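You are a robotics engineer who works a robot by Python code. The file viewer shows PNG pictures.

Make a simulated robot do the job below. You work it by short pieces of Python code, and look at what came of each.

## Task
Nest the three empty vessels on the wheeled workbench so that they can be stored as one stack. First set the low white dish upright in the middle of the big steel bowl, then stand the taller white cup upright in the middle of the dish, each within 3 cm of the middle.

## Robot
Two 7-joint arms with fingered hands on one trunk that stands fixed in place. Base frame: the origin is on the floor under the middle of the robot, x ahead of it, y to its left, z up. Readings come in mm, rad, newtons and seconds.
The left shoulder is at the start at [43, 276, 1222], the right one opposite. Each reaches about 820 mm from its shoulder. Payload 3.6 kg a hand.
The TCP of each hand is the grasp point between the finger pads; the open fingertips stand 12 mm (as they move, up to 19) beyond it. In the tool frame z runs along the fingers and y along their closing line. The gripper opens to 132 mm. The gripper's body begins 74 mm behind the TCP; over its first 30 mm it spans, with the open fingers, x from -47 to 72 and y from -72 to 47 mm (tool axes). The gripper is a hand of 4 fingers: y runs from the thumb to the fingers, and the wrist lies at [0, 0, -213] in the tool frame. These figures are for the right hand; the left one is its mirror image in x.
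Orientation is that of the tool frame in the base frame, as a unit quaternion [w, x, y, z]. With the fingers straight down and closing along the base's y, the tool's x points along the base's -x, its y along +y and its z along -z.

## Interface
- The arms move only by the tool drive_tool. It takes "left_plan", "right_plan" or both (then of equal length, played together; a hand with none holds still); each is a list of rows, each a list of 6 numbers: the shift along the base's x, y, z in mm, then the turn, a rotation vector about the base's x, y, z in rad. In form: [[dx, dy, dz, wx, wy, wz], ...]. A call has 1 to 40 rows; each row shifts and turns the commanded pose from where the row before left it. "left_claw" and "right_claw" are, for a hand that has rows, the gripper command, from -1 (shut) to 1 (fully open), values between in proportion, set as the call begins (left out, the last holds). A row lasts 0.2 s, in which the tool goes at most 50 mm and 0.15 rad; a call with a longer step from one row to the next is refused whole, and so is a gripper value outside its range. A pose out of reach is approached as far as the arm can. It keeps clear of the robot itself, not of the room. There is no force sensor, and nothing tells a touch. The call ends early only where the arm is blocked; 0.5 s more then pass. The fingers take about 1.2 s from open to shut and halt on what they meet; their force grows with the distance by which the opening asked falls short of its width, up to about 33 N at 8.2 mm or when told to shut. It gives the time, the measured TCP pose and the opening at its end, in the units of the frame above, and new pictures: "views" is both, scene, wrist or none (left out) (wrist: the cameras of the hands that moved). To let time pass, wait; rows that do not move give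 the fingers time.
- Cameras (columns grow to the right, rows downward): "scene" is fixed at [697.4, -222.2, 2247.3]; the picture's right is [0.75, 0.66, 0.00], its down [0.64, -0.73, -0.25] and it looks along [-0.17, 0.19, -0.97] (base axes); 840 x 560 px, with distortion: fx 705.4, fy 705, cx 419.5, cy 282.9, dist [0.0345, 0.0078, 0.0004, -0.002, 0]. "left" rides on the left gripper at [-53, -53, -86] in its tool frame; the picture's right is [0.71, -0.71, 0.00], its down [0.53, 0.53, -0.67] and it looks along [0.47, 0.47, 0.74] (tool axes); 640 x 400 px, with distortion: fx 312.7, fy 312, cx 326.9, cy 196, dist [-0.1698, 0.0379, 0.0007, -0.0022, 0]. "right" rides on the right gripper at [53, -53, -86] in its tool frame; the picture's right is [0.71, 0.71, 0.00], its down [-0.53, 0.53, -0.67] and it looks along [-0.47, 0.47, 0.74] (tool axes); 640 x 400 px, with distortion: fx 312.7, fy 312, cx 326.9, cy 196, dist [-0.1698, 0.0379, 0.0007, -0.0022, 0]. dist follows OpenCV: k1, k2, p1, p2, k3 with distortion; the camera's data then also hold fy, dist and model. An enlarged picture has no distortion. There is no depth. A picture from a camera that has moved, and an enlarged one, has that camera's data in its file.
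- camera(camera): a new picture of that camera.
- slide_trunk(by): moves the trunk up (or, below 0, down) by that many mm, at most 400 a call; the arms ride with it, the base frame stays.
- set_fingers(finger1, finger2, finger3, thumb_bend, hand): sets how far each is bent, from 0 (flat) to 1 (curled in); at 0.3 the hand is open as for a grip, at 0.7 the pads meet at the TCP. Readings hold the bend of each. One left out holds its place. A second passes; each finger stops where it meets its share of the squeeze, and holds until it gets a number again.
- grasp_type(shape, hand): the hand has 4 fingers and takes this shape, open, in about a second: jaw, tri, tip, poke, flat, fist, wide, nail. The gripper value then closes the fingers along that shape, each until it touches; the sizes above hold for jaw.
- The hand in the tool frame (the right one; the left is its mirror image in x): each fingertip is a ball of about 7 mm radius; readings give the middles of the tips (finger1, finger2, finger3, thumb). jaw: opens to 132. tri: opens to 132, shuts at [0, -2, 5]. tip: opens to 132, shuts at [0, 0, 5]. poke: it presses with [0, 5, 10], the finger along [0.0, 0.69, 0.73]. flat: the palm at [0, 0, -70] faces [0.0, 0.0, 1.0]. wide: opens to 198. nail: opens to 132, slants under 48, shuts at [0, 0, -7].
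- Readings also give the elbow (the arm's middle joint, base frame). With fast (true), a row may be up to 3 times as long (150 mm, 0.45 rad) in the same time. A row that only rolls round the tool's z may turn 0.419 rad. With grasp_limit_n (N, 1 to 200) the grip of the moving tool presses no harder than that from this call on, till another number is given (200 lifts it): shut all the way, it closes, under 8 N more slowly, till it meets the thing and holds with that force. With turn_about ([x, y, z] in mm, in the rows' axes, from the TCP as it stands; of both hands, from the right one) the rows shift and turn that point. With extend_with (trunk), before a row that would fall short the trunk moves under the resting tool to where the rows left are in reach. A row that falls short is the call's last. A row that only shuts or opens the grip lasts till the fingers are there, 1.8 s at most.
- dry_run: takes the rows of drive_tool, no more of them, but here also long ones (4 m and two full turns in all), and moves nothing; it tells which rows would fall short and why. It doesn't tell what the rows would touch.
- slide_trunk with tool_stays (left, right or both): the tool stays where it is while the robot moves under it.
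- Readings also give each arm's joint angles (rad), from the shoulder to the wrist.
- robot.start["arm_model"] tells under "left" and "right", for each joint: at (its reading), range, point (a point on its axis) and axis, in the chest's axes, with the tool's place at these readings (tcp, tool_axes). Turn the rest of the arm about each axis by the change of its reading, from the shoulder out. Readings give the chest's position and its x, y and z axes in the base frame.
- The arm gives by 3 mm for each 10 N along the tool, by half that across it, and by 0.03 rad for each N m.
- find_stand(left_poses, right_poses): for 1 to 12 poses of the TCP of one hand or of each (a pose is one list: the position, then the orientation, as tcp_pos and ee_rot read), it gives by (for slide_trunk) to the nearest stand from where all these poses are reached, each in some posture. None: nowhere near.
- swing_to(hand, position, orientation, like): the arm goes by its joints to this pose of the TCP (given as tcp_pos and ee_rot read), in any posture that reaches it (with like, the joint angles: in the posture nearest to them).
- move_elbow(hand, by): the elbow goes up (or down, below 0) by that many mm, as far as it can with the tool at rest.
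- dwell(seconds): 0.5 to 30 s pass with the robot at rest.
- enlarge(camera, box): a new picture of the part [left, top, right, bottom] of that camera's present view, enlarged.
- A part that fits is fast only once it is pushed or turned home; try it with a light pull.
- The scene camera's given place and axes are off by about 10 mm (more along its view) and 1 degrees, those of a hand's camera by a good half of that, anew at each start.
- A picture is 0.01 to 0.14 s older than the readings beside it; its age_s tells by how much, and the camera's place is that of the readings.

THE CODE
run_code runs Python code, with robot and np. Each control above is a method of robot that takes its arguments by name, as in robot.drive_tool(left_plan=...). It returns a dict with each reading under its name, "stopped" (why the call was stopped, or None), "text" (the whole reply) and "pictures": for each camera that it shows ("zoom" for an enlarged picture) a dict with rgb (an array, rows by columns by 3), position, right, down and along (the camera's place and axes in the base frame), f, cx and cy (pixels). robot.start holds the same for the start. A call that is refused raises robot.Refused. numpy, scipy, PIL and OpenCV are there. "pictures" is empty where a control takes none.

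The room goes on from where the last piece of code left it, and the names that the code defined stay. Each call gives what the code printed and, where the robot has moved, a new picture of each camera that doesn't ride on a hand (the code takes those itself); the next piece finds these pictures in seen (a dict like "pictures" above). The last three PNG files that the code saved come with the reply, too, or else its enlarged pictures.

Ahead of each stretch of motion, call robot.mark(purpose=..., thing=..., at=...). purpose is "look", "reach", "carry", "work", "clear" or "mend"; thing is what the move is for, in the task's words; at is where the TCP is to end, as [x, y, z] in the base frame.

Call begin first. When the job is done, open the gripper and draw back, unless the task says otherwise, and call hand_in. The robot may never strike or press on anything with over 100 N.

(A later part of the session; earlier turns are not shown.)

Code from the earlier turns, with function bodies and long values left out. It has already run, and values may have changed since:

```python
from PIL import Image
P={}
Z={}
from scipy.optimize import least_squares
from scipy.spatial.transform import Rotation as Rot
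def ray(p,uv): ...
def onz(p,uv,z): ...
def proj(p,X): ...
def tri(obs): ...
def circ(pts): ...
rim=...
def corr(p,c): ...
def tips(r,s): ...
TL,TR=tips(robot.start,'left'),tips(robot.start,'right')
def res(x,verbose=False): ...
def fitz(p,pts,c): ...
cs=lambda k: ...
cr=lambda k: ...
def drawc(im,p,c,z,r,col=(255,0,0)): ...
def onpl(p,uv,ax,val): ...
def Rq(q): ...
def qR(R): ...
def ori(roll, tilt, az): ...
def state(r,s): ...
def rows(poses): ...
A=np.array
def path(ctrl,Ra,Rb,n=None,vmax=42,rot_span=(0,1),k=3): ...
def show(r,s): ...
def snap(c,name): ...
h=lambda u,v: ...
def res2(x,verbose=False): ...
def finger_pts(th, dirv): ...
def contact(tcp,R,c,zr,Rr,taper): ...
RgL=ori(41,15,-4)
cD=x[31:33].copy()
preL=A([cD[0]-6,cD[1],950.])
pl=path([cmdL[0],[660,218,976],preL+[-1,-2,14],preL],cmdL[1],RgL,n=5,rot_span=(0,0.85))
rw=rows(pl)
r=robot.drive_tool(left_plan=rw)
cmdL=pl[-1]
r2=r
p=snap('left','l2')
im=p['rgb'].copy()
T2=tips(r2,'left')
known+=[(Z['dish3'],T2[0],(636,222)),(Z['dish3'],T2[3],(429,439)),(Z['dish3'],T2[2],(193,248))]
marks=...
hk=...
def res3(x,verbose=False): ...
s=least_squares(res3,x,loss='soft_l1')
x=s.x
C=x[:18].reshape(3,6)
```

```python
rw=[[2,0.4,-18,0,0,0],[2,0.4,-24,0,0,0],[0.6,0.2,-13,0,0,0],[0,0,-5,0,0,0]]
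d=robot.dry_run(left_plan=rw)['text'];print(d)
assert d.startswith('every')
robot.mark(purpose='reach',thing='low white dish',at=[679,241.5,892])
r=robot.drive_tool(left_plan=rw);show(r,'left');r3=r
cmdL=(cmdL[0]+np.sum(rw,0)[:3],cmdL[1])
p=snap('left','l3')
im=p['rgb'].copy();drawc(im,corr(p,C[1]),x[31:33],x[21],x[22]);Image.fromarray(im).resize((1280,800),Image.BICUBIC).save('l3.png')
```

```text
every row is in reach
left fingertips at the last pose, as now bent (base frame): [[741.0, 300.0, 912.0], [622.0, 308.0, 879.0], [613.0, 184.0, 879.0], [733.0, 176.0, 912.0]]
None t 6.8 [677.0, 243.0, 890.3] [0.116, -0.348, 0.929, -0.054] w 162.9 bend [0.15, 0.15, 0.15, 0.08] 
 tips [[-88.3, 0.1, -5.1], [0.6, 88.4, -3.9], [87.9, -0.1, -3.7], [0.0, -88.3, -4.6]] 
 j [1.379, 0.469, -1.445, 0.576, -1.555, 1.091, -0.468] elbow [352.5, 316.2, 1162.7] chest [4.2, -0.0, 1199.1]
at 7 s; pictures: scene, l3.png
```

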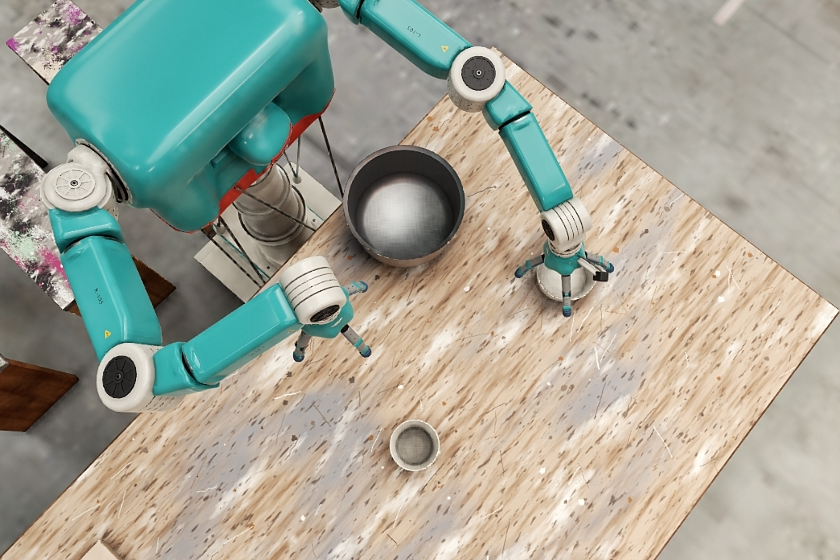

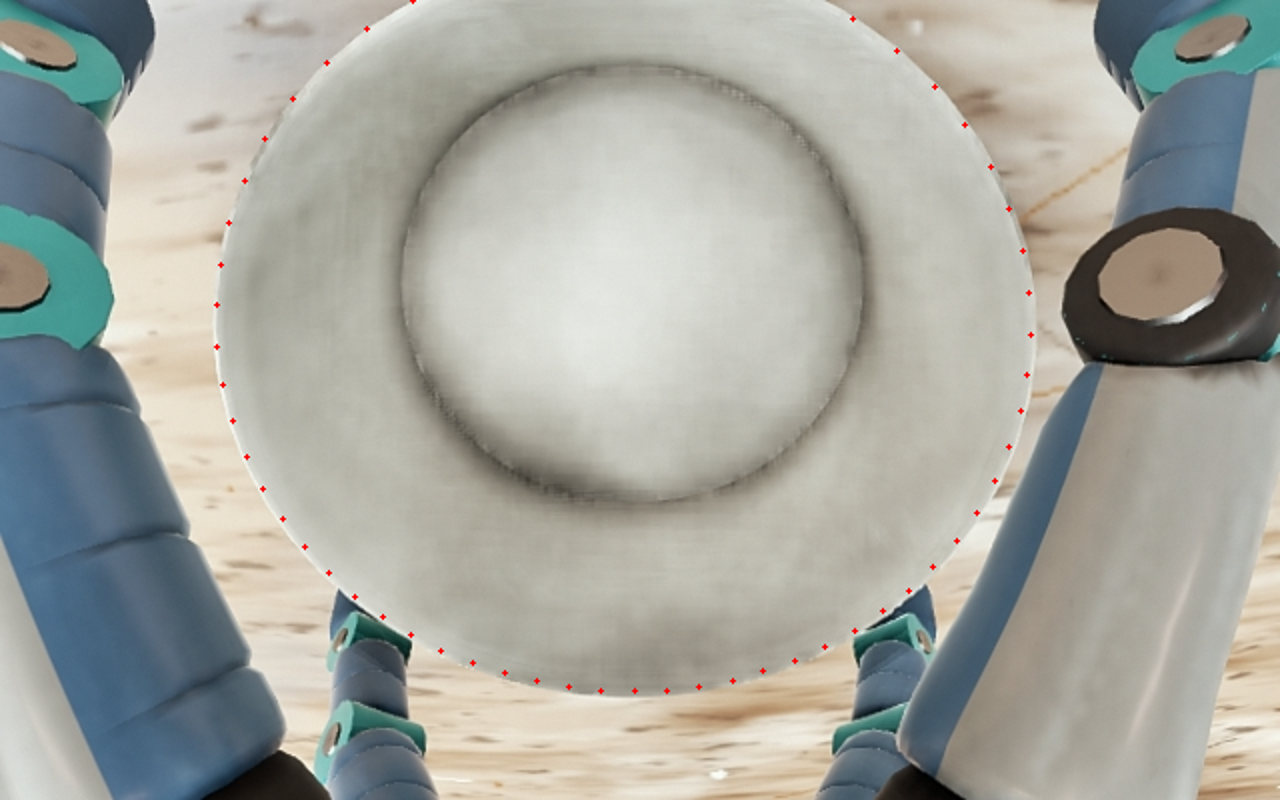

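```python
r=robot.drive_tool(left_plan=[[0,0,0,0,0,0]],left_claw=-1,grasp_limit_n=15);show(r,'left');r4=r
print(np.round(tips(r,'left'),1))
p=snap('left','l4')
im=p['rgb'].copy();drawc(im,corr(p,C[1]),x[31:33],x[21],x[22]);Image.fromarray(im).resize((1280,800),Image.BICUBIC).save('l4.png')
Z['dish4']=robot.enlarge(camera='scene',box=[505,212,635,332])['pictures']['zoom'];Image.fromarray(Z['dish4']['rgb']).save('zdish4.png')
```

```text
None t 8.9 [677.0, 242.8, 890.5] [0.116, -0.348, 0.929, -0.054] w 116.5 bend [0.32, 0.38, 0.37, 0.34] 
 tips [[-69.2, 0.4, 5.1], [-0.2, 60.2, 5.1], [61.9, 0.5, 5.1], [0.1, -68.6, 4.9]] 
 j [1.379, 0.471, -1.445, 0.578, -1.555, 1.091, -0.466] elbow [352.5, 316.2, 1162.7] chest [4.2, -0.0, 1199.1]
[[728.6 288.6 897.8]
 [640.3 288.1 874.7]
 [632.7 202.3 874.5]
 [721.6 191.  898.2]]
at 9 s; pictures: scene, l4.png, zdish4.png
```

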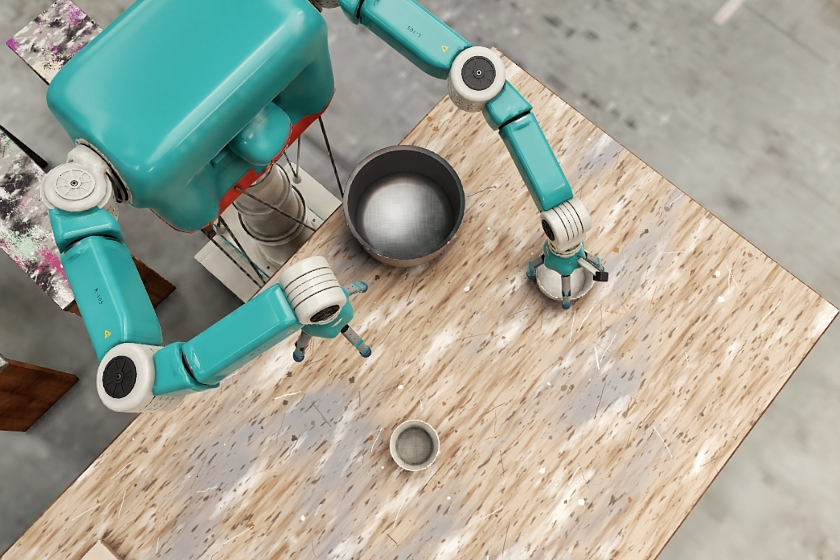

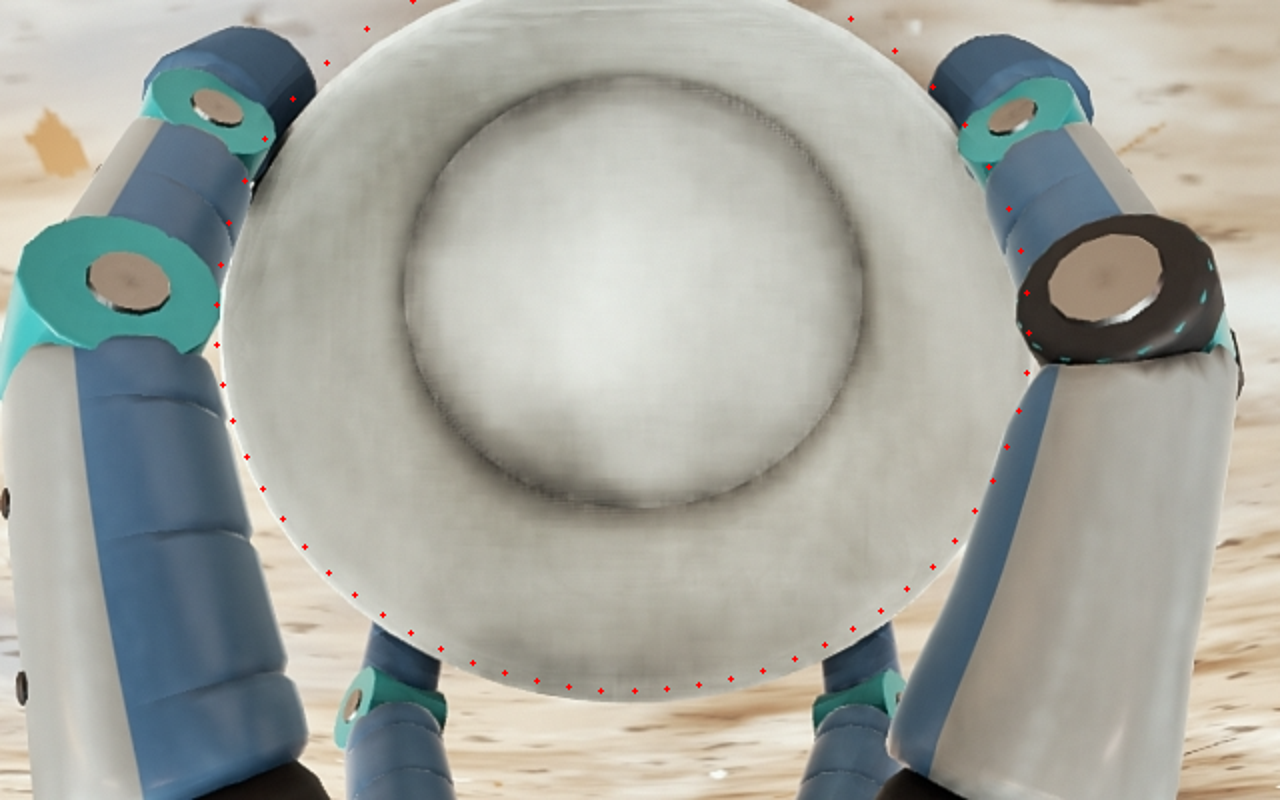

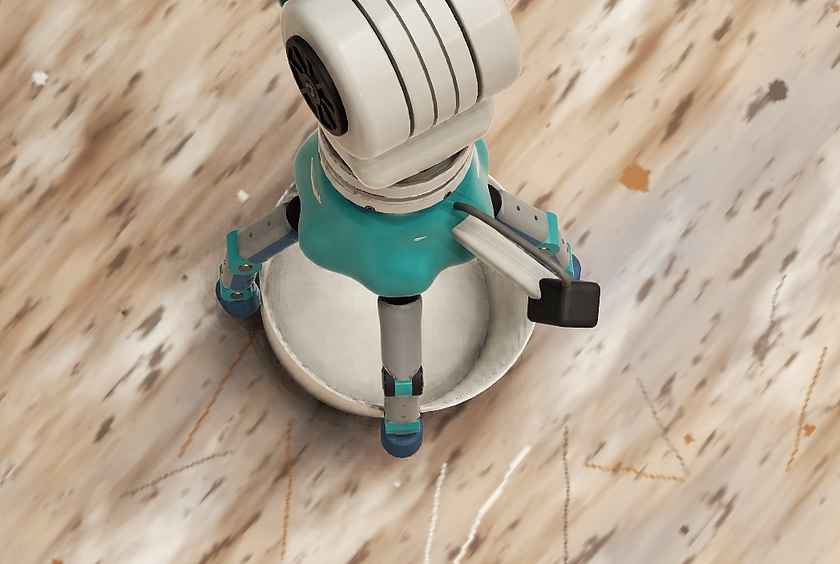

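```python
robot.mark(purpose='carry',thing='low white dish',at=[357,121,894])
rw=[[0,0,6,0,0,0],[-1,0,14,0,0,0],[-2,-1,15,0,0,0]]
r=robot.drive_tool(left_plan=rw);show(r,'left');r5=r
cmdL=(cmdL[0]+np.sum(rw,0)[:3],cmdL[1])
p=snap('left','l5')
Image.fromarray(np.hstack([P['l4']['rgb'],P['l5']['rgb']])).save('cmp.png')
```

```text
None t 10.0 [674.6, 240.9, 926.1] [0.116, -0.348, 0.929, -0.054] w 110.9 bend [0.36, 0.39, 0.38, 0.36] 
 tips [[-62.8, -0.2, 6.3], [0.7, 57.8, 5.9], [58.7, 0.2, 5.9], [-0.1, -64.1, 5.1]] 
 j [1.428, 0.55, -1.447, 0.712, -1.56, 1.14, -0.394] elbow [348.7, 336.0, 1187.3] chest [4.2, -0.0, 1199.1]
at 10 s; pictures: scene, l5.png, cmp.png
```

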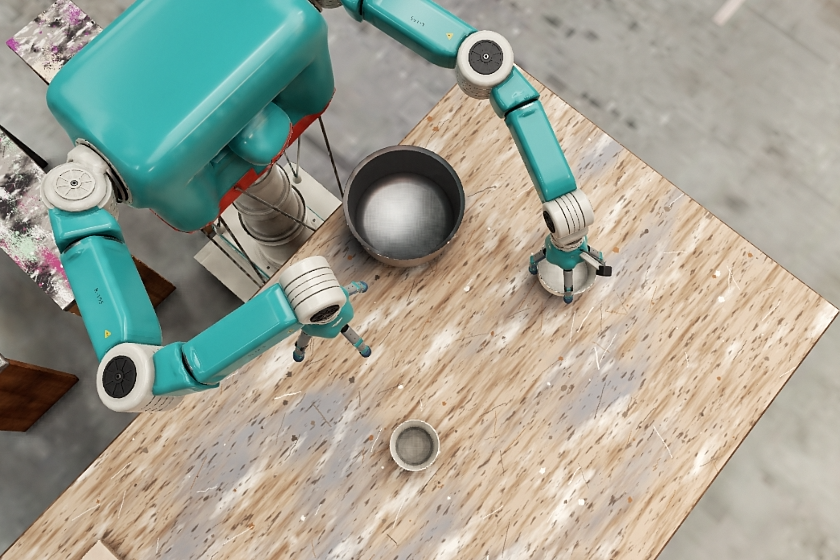

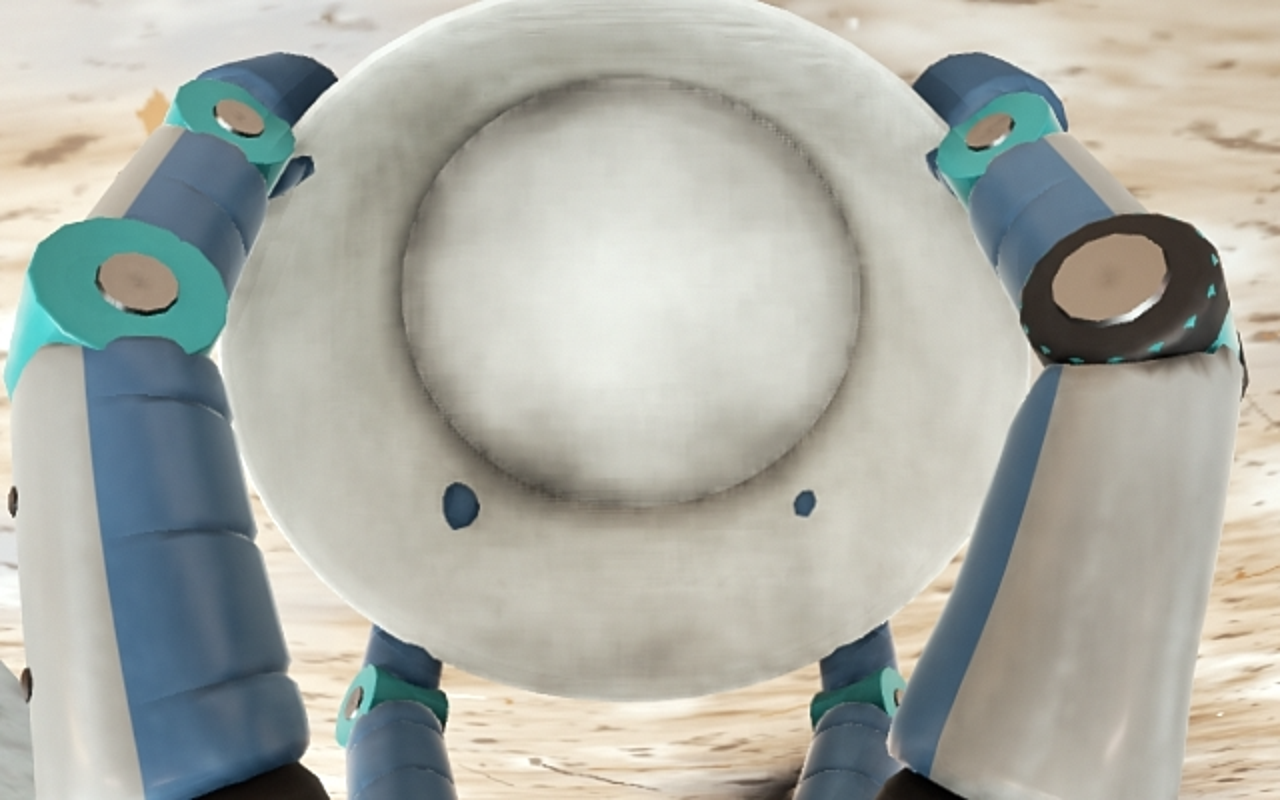

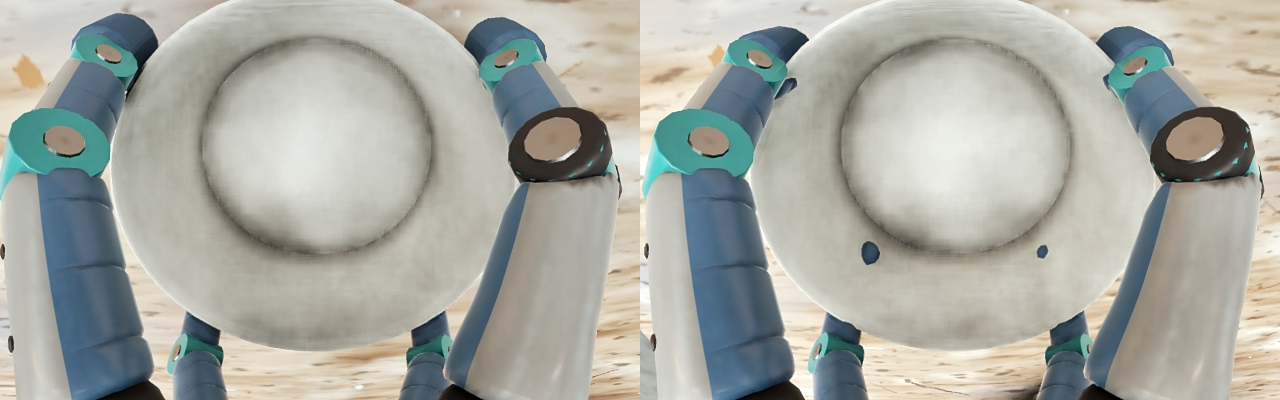

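```python
cB=A([358.,120.5])
RbL=Rot.from_rotvec([0,0,np.radians(-15)])*RgL
end=A([cB[0]-1,cB[1]+0.5,1022.])
pl=path([cmdL[0],[660,236,1010],[560,197,1062],[400,137,1058],end+[4,1.5,22],end],cmdL[1],RbL,vmax=38)
rw=rows(pl)
for p_,_ in pl: print(np.round(p_),round(np.linalg.norm(p_[:2]-cB)),round(p_[2]-890.5-118))
d=robot.dry_run(left_plan=rw+[[0,0,-128,0,0,0]])['text'];print(d)
assert d.startswith('every')
robot.mark(purpose='carry',thing='low white dish',at=[357,121,894])
r=robot.drive_tool(left_plan=rw);show(r,'left');r6=r;cmdL=pl[-1]
p=snap('left','l6')
im=p['rgb'].copy();drawc(im,corr(p,C[1]),x[27:29],x[29],x[30]);Image.fromarray(im).resize((1280,800),Image.BICUBIC).save('l6.png')
Z['bowl3']=robot.enlarge(camera='scene',box=[325,130,485,290])['pictures']['zoom'];Image.fromarray(Z['bowl3']['rgb']).save('zbowl3.png')
```

```text
[676. 241. 925.] 340 -84
[674. 240. 937.] 338 -72
[666. 237. 962.] 329 -46
[650. 231. 992.] 312 -16
[ 627.  223. 1017.] 288 9
[ 599.  212. 1034.] 258 26
[ 569.  201. 1046.] 225 37
[ 537.  189. 1053.] 191 44
[ 505.  176. 1057.] 157 48
[ 472.  164. 1058.] 122 50
[ 440.  152. 1057.] 88 49
[ 408.  140. 1054.] 53 46
[ 376.  128. 1046.] 20 38
[ 360.  122. 1031.] 2 22
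[ 357.  121. 1022.] 1 14
every row is in reach
left fingertips at the last pose, as now bent (base frame): [[413.0, 149.0, 901.0], [333.0, 173.0, 879.0], [306.0, 95.0, 879.0], [384.0, 64.0, 902.0]]
None t 13.3 [354.9, 120.5, 1023.3] [0.109, -0.224, 0.966, -0.068] w 110.8 bend [0.36, 0.39, 0.38, 0.36] 
 tips [[-64.3, 0.3, 6.2], [0.7, 57.8, 5.9], [58.7, 0.2, 5.9], [-0.1, -64.1, 5.1]] 
 j [1.632, 0.93, -1.414, 2.323, -1.719, 1.34, 0.648] elbow [316.2, 423.2, 1283.8] chest [5.9, 0.4, 1196.7]
at 13 s; pictures: scene, l6.png, zbowl3.png
```

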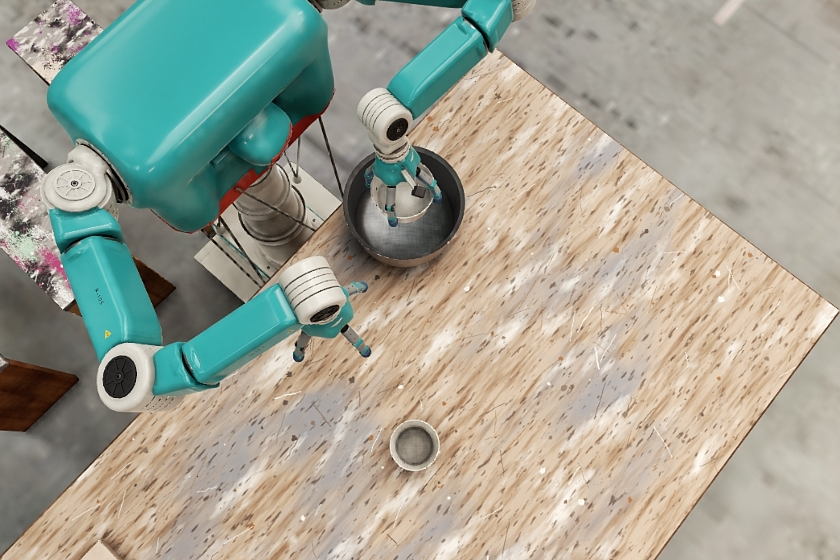

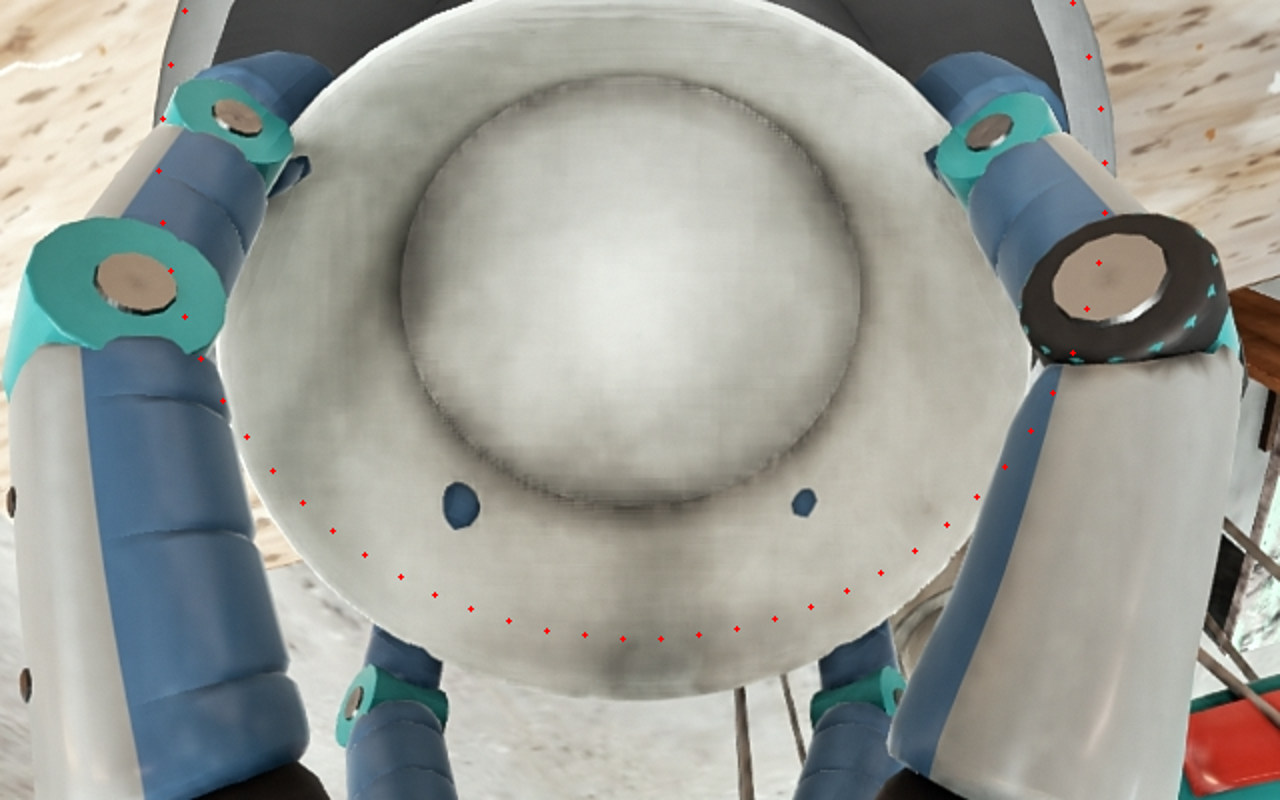

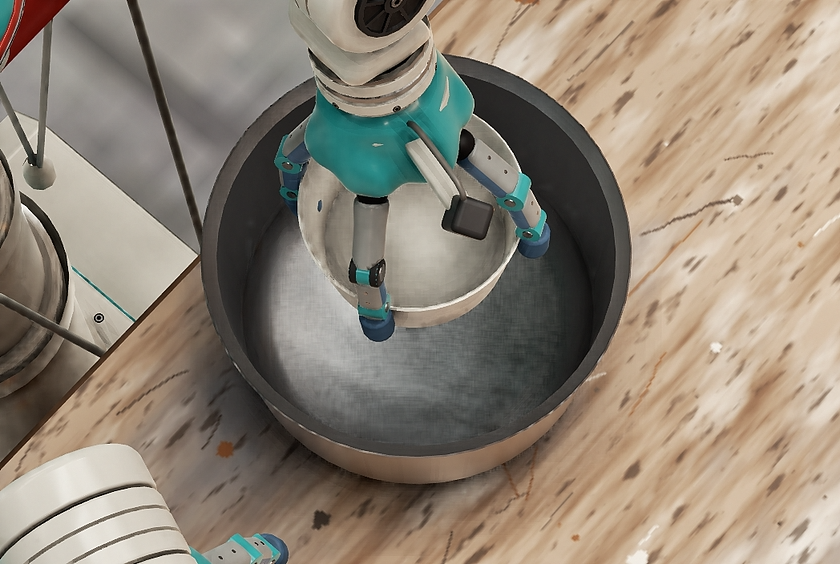

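```python
dz=[-16,-32,-34,-24,-13,-6,-3]
rw=[[0,0,z,0,0,0] for z in dz];rw[0][0]=0.7;rw[1][0]=0.8
robot.mark(purpose='carry',thing='low white dish',at=[357,121,894])
r=robot.drive_tool(left_plan=rw);show(r,'left');r7=r
cmdL=(cmdL[0]+np.sum(rw,0)[:3],cmdL[1]);print(cmdL[0])
p=snap('left','l7')
Image.fromarray(np.hstack([P['l6']['rgb'],P['l7']['rgb']])).save('cmp.png')
Z['bowl4']=robot.enlarge(camera='scene',box=[325,130,485,290])['pictures']['zoom'];Image.fromarray(Z['bowl4']['rgb']).save('zbowl4.png')
```

```text
None t 15.2 [357.7, 122.3, 895.6] [0.108, -0.224, 0.966, -0.068] w 110.7 bend [0.35, 0.39, 0.38, 0.36] 
 tips [[-64.3, 0.3, 6.2], [0.7, 57.8, 5.9], [58.7, 0.2, 5.9], [-0.1, -64.1, 5.1]] 
 j [1.408, 0.81, -1.616, 2.241, -2.096, 1.241, 0.716] elbow [326.2, 412.4, 1195.9] chest [4.9, -0.0, 1192.4]
[358.5 121.  894. ]
at 15 s; pictures: scene, l7.png, cmp.png, zbowl4.png
```

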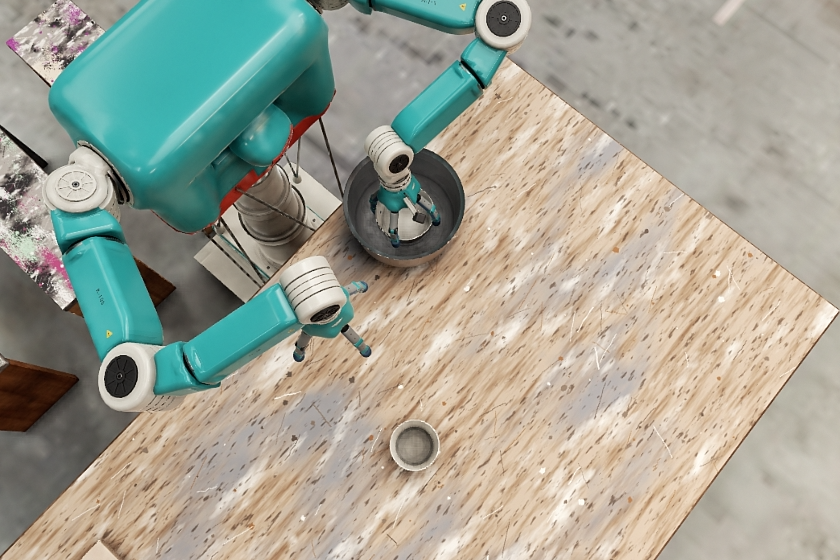

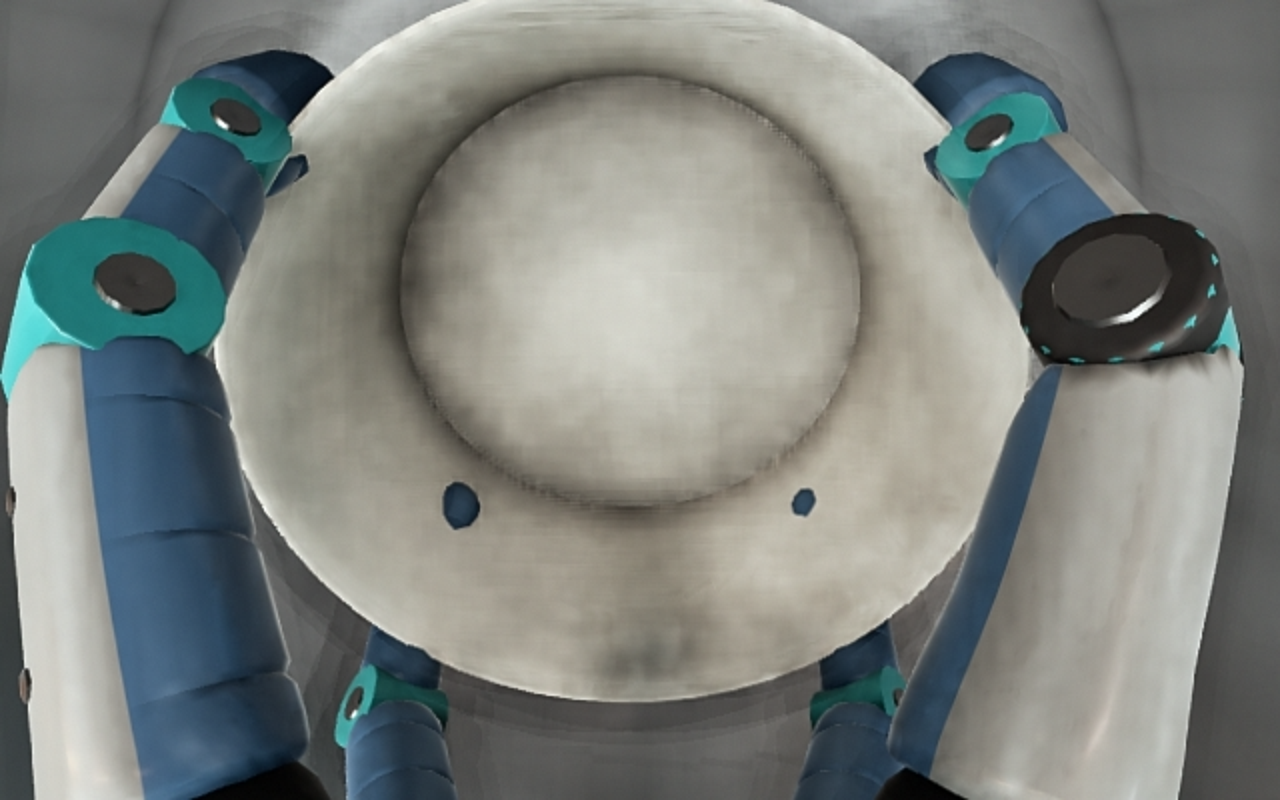

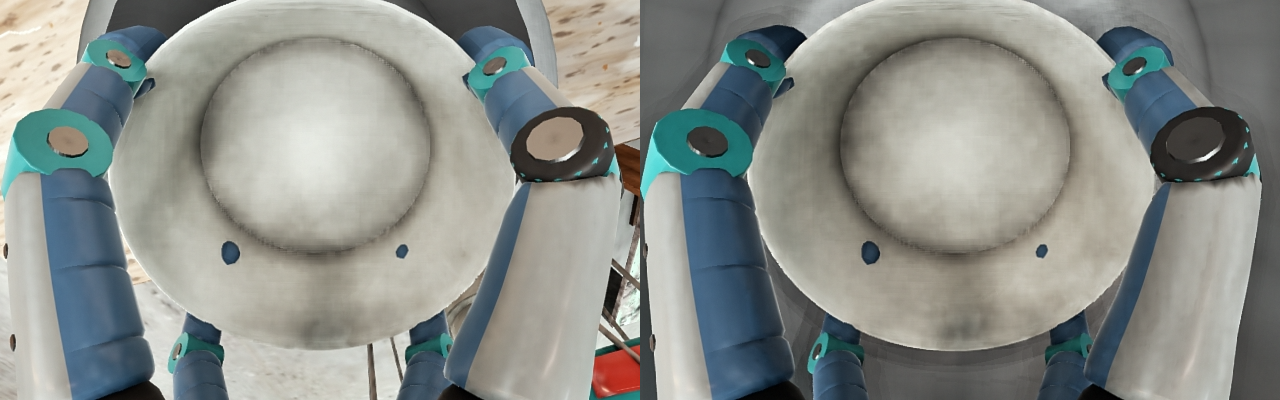

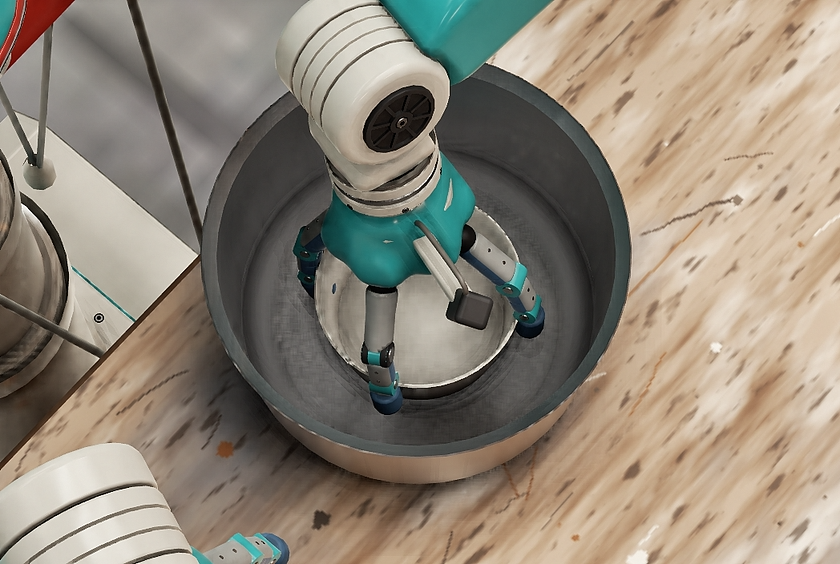

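```python
r=robot.drive_tool(left_plan=[[0,0,-2.5,0,0,0]]);show(r,'left');cmdL=(cmdL[0]+[0,0,-2.5],cmdL[1])
p=snap('left','l8')
robot.mark(purpose='clear',thing='low white dish',at=[358,121,892])
r=robot.drive_tool(left_plan=[[0,0,0,0,0,0]],left_claw=0.5);show(r,'left');r9=r
p=snap('left','l9')
Image.fromarray(np.hstack([P['l8']['rgb'],P['l9']['rgb']])).save('cmp.png')
Z['bowl5']=robot.enlarge(camera='scene',box=[325,130,485,290])['pictures']['zoom'];Image.fromarray(Z['bowl5']['rgb']).save('zbowl5.png')
```

```text
None t 15.9 [357.8, 121.1, 895.1] [0.107, -0.223, 0.967, -0.067] w 110.5 bend [0.35, 0.39, 0.39, 0.36] 
 tips [[-64.3, 0.3, 6.2], [0.2, 58.6, 4.4], [58.2, -0.4, 5.9], [-0.1, -64.1, 5.1]] 
 j [1.407, 0.806, -1.616, 2.236, -2.091, 1.237, 0.71] elbow [326.3, 411.3, 1197.6] chest [4.8, 0.1, 1192.4]
None t 17.4 [357.3, 122.5, 893.1] [0.109, -0.223, 0.966, -0.069] w 150.4 bend [0.22, 0.23, 0.23, 0.16] 
 tips [[-80.4, -0.1, -1.0], [-0.4, 79.5, 0.9], [79.7, -0.3, 1.0], [-0.2, -80.6, 0.3]] 
 j [1.401, 0.806, -1.62, 2.239, -2.107, 1.239, 0.719] elbow [326.9, 414.3, 1194.3] chest [4.9, -0.0, 1192.4]
at 17 s; pictures: scene, l9.png, cmp.png, zbowl5.png
```

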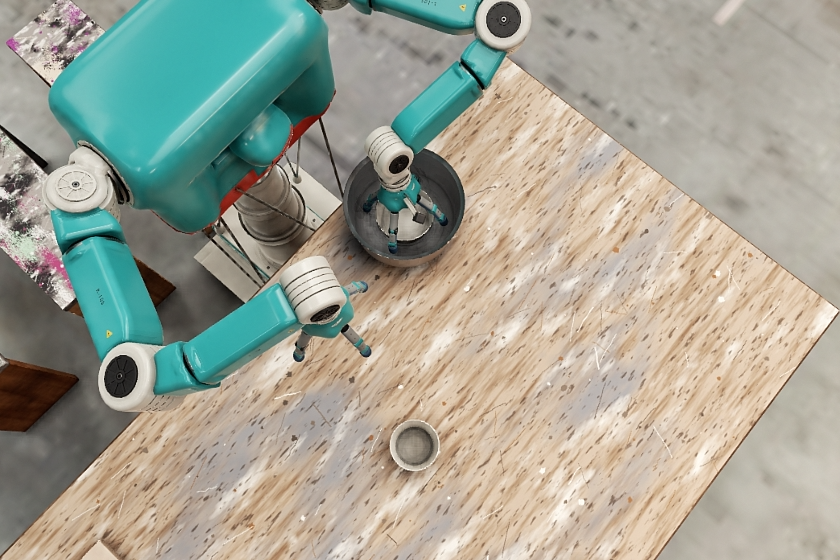

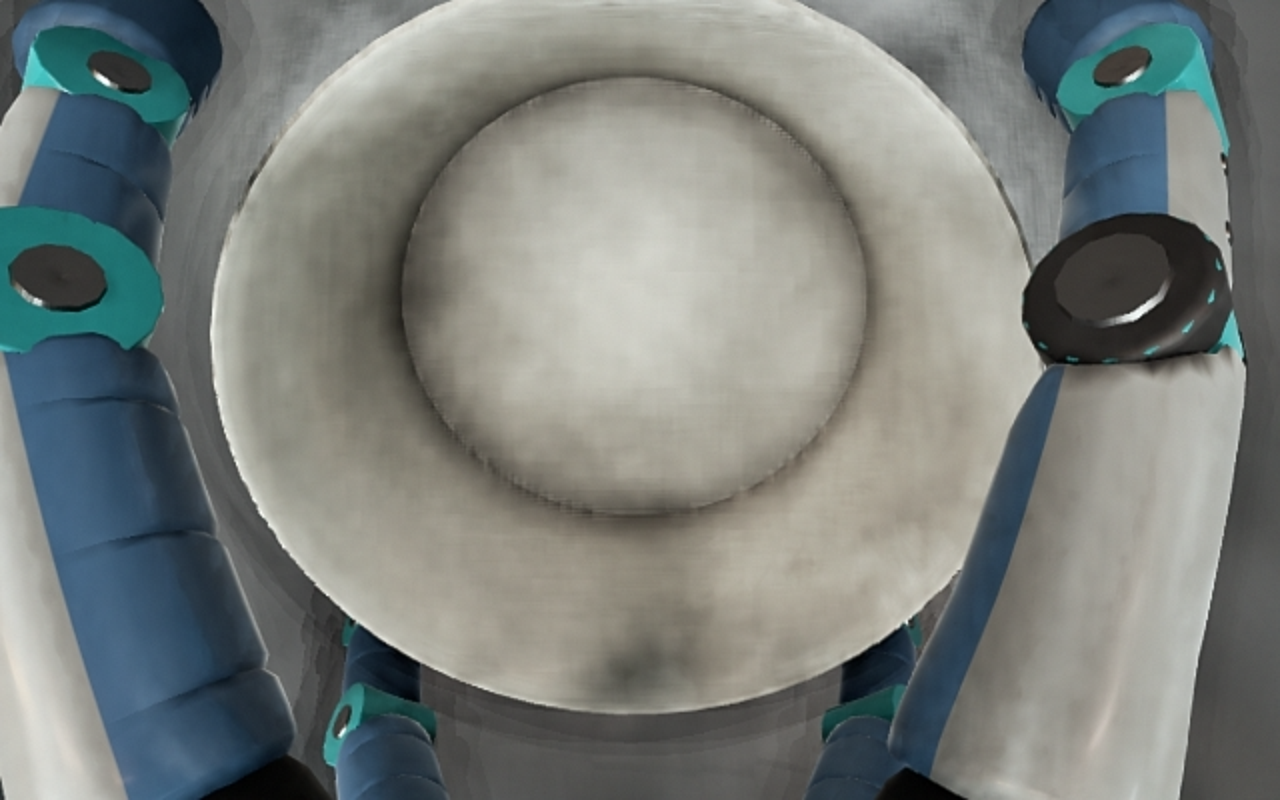

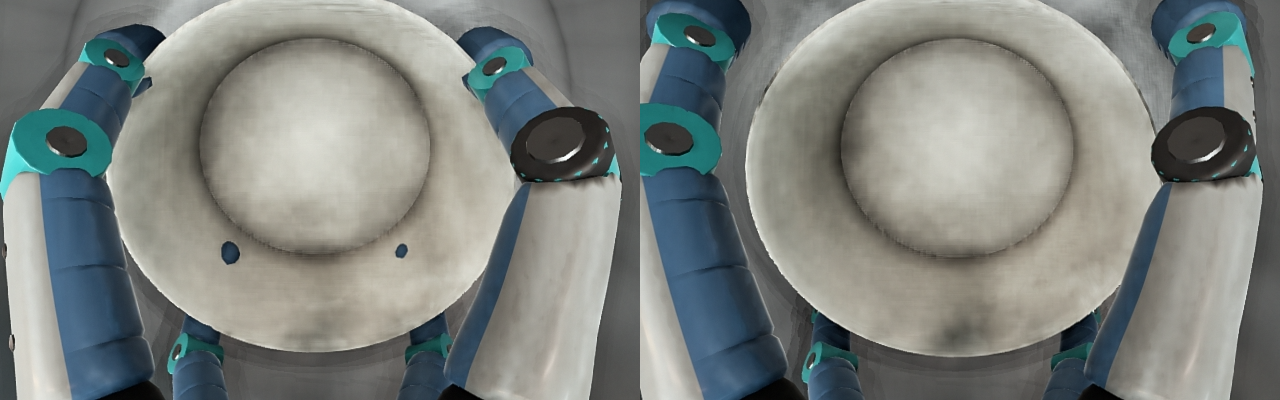

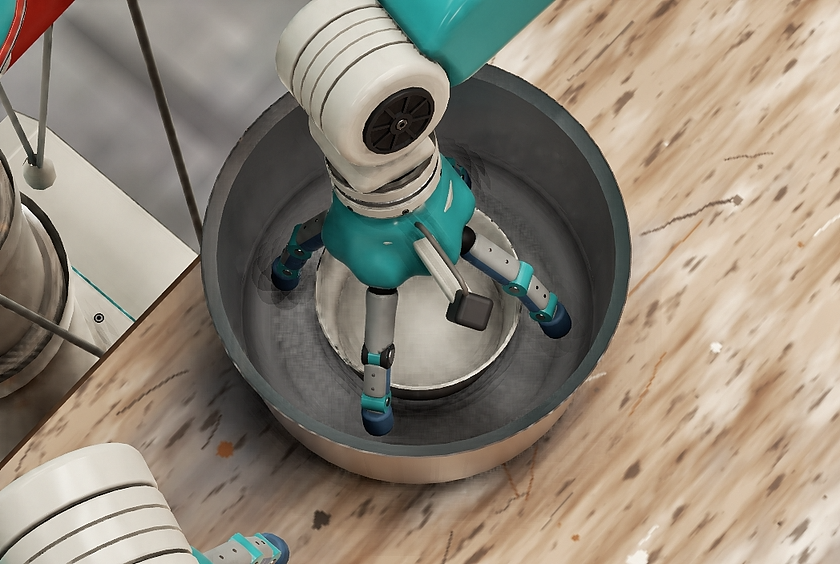

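```python
parkL=A([430,385,1110.])
pl=path([cmdL[0],cmdL[0]+[0,0,70],cmdL[0]+[0,0,140],[365,160,1085],[410,310,1110],parkL],cmdL[1],ori(20,8,5),vmax=42,rot_span=(0.35,1))
rwL=rows(pl);plL=pl
for p_,_ in pl: print(np.round(p_))
d=robot.dry_run(left_plan=rwL)['text'];print(d);assert d.startswith('every')
robot.mark(purpose='clear',thing='low white dish',at=list(map(float,parkL)))
r=robot.drive_tool(left_plan=rwL);show(r,'left');cmdL=plL[-1];r10=r
Z['bowl6']=robot.enlarge(camera='scene',box=[325,130,485,290])['pictures']['zoom'];Image.fromarray(Z['bowl6']['rgb']).save('zbowl6.png')
Z['cup3']=robot.enlarge(camera='scene',box=[365,395,465,495])['pictures']['zoom'];Image.fromarray(Z['cup3']['rgb']).save('zcup3.png')
show(r,'right')
RgR=ori(51,13,6);cC=x[23:25].copy()
for off in (-3,0,3): print(off,contact(A([cC[0]+off,cC[1],938]),RgR,cC,959,44.9,0.065))
R0=state(r,'right');preR=A([cC[0]-5,cC[1],995.])
plR=path([R0[0],[560,-183,1140],[660,-208,1080],preR],R0[1],RgR,rot_span=(0,0.85));rwR=rows(plR);print(np.round(rwR,2))
RbR=Rot.from_rotvec([0,0,np.radians(35)])*RgR
print(robot.dry_run(right_plan=rows(plR+[(A([*cC,938]),RgR),(A([640,-180,1085]),RgR),(A([358,121,1085]),RbR),(A([358,121,944]),RbR)]))['text'])
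```

```text
[358. 121. 892.]
[359. 121. 905.]
[359. 121. 935.]
[359. 122. 974.]
[ 359.  125. 1013.]
[ 362.  138. 1049.]
[ 369.  167. 1072.]
[ 378.  202. 1086.]
[ 389.  238. 1095.]
[ 399.  275. 1102.]
[ 410.  312. 1106.]
[ 420.  349. 1109.]
[ 427.  375. 1110.]
[ 430.  385. 1110.]
every row is in reach
left fingertips at the last pose, as now bent (base frame): [[504.0, 413.0, 1122.0], [402.0, 461.0, 1107.0], [355.0, 358.0, 1099.0], [456.0, 309.0, 1114.0]]
None t 21.0 [429.0, 385.1, 1111.8] [0.07, -0.174, 0.982, -0.007] w 150.6 bend [0.22, 0.23, 0.23, 0.16] 
 tips [[-80.4, -0.1, -1.0], [-0.1, 79.9, 0.2], [80.4, -0.8, 0.4], [-0.2, -80.6, 0.3]] 
 j [1.581, 1.574, -1.312, 1.946, -1.347, 1.513, -0.499] elbow [161.4, 551.4, 1301.2] chest [4.0, -0.0, 1191.6]
None t 21.0 [449.9, -156.8, 1162.4] [-0.002, 0.0, 1.0, 0.0] w 131.9 bend [0.3, 0.3, 0.3, 0.3] 
 tips [[72.0, 0.0, 5.0], [0.3, 72.2, 5.7], [-72.8, 0.1, 4.9], [-0.5, -72.7, 5.6]] 
 j [1.562, 0.789, -0.874, 1.627, 1.724, -1.979, -0.36] elbow [331.6, -395.5, 1256.6] chest [4.0, -0.0, 1191.6]
-3 [(np.float64(6.5), 39.6, 39.6), (np.float64(6.2), 39.5, 39.5), (np.float64(13.0), 20.6, -2.7), (np.float64(13.5), 20.4, -1.4)]
0 [(np.float64(7.8), 39.6, 39.6), (np.float64(7.8), 39.6, 39.6), (np.float64(11.5), 21.5, -2.0), (np.float64(11.5), 21.5, -2.0)]
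3 [(np.float64(8.9), 39.7, 39.7), (np.float64(9.2), 39.7, 39.7), (np.float64(9.9), 22.3, -1.4), (np.float64(9.5), 22.5, -1.2)]
[[ 1.226e+01 -2.920e+00 -2.660e+00 -0.000e+00 -1.000e-02  4.000e-02]
 [ 2.732e+01 -6.540e+00 -7.160e+00 -1.000e-02 -3.000e-02  1.000e-01]
 [ 3.419e+01 -8.250e+00 -1.159e+01 -1.000e-02 -3.000e-02  1.300e-01]
 [ 3.308e+01 -8.040e+00 -1.456e+01 -1.000e-02 -3.000e-02  1.300e-01]
 [ 3.148e+01 -7.700e+00 -1.791e+01 -1.000e-02 -3.000e-02  1.300e-01]
 [ 2.903e+01 -7.150e+00 -2.181e+01 -1.000e-02 -3.000e-02  1.300e-01]
 [ 2.516e+01 -6.220e+00 -2.639e+01 -1.000e-02 -3.000e-02  1.300e-01]
 [ 1.892e+01 -4.700e+00 -3.138e+01 -1.000e-02 -2.000e-02  1.000e-01]
 [ 7.850e+00 -1.960e+00 -2.442e+01  0.000e+00  0.000e+00  0.000e+00]
 [ 1.600e+00 -4.000e-01 -9.520e+00  0.000e+00  0.000e+00  0.000e+00]]
every row is in reach
right fingertips at the last pose, as now bent (base frame): [[355.0, 50.0, 930.0], [288.0, 127.0, 930.0], [363.0, 192.0, 953.0], [431.0, 115.0, 953.0]]
at 21 s; pictures: scene, zbowl6.png, zcup3.png
```

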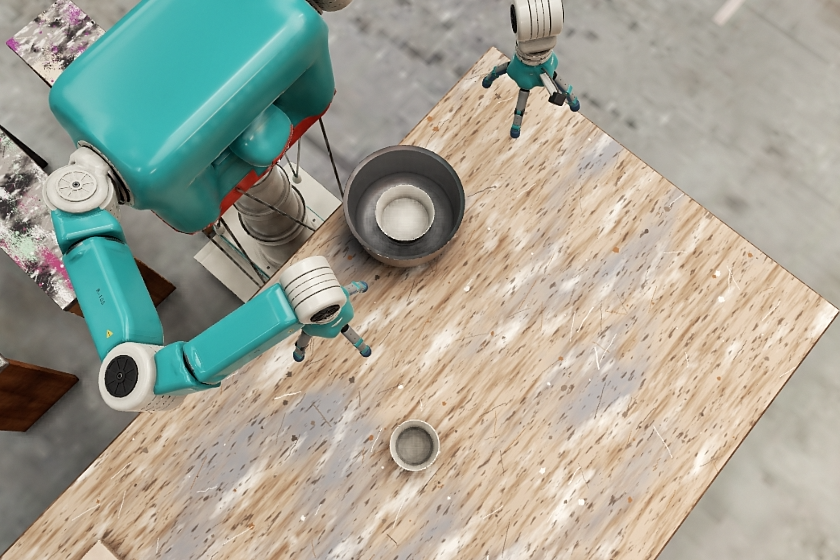

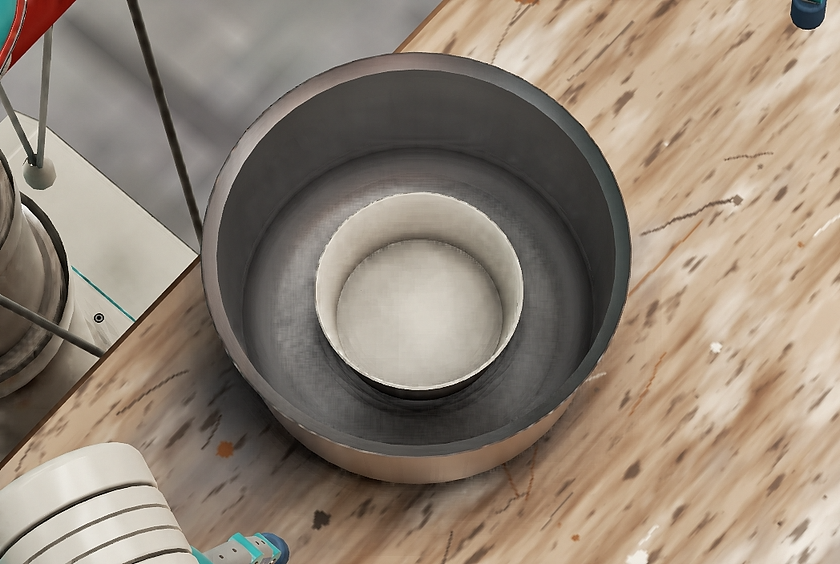

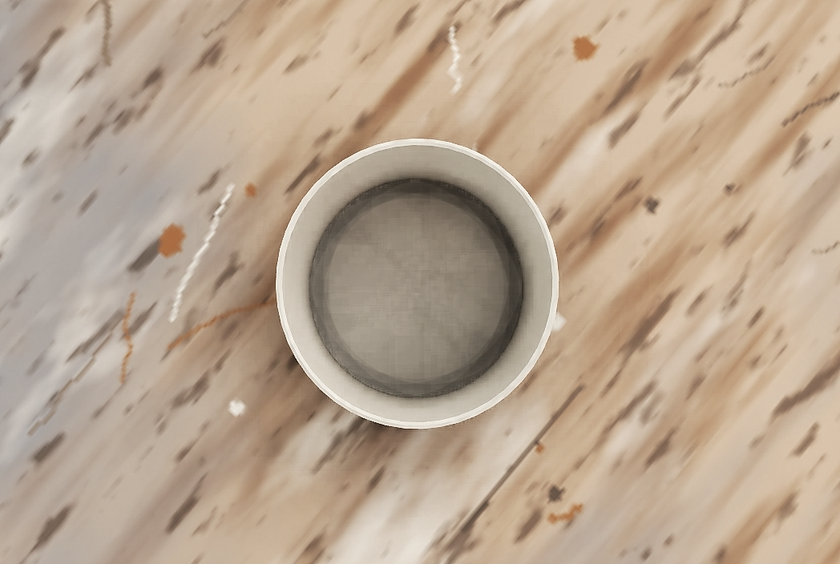

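```python
dr=[(315,291),(419,192),(523,291),(419,389)]
print('dish in bowl',circ(onz(cs('bowl6'),dr,x[21]+5)),'bowl',circ(onz(cs('bowl6'),rim['bowl'],x[29])))
robot.mark(purpose='reach',thing='taller white cup',at=[677,-211,940])
r=robot.drive_tool(right_plan=rwR);show(r,'right');cmdR=plR[-1];r11=r
p=snap('right','r1')
im=p['rgb'].copy();drawc(im,corr(p,C[2]),x[23:25],x[25],x[26]);Image.fromarray(im).resize((1280,800),Image.BICUBIC).save('r1.png')
Z['cup4']=robot.enlarge(camera='scene',box=[350,380,490,510])['pictures']['zoom'];Image.fromarray(Z['cup4']['rgb']).save('zcup4.png')
```

```text
dish in bowl (array([358.50461619, 121.33491664]), np.float64(59.50721582498971), np.float64(0.015856043845417122)) bowl (array([357.56895059, 120.98070525]), np.float64(117.547679166543), np.float64(0.5069585326435114))
None t 24.0 [670.9, -210.3, 999.2] [0.108, -0.427, 0.897, -0.036] w 131.9 bend [0.3, 0.3, 0.3, 0.3] 
 tips [[72.0, 0.0, 5.0], [0.3, 72.2, 5.7], [-72.8, 0.1, 4.9], [-0.5, -72.7, 5.6]] 
 j [1.468, 0.525, -1.173, 0.73, 1.398, -1.377, -1.97] elbow [351.2, -326.9, 1207.9] chest [4.5, -0.1, 1197.9]
at 24 s; pictures: scene, r1.png, zcup4.png
```

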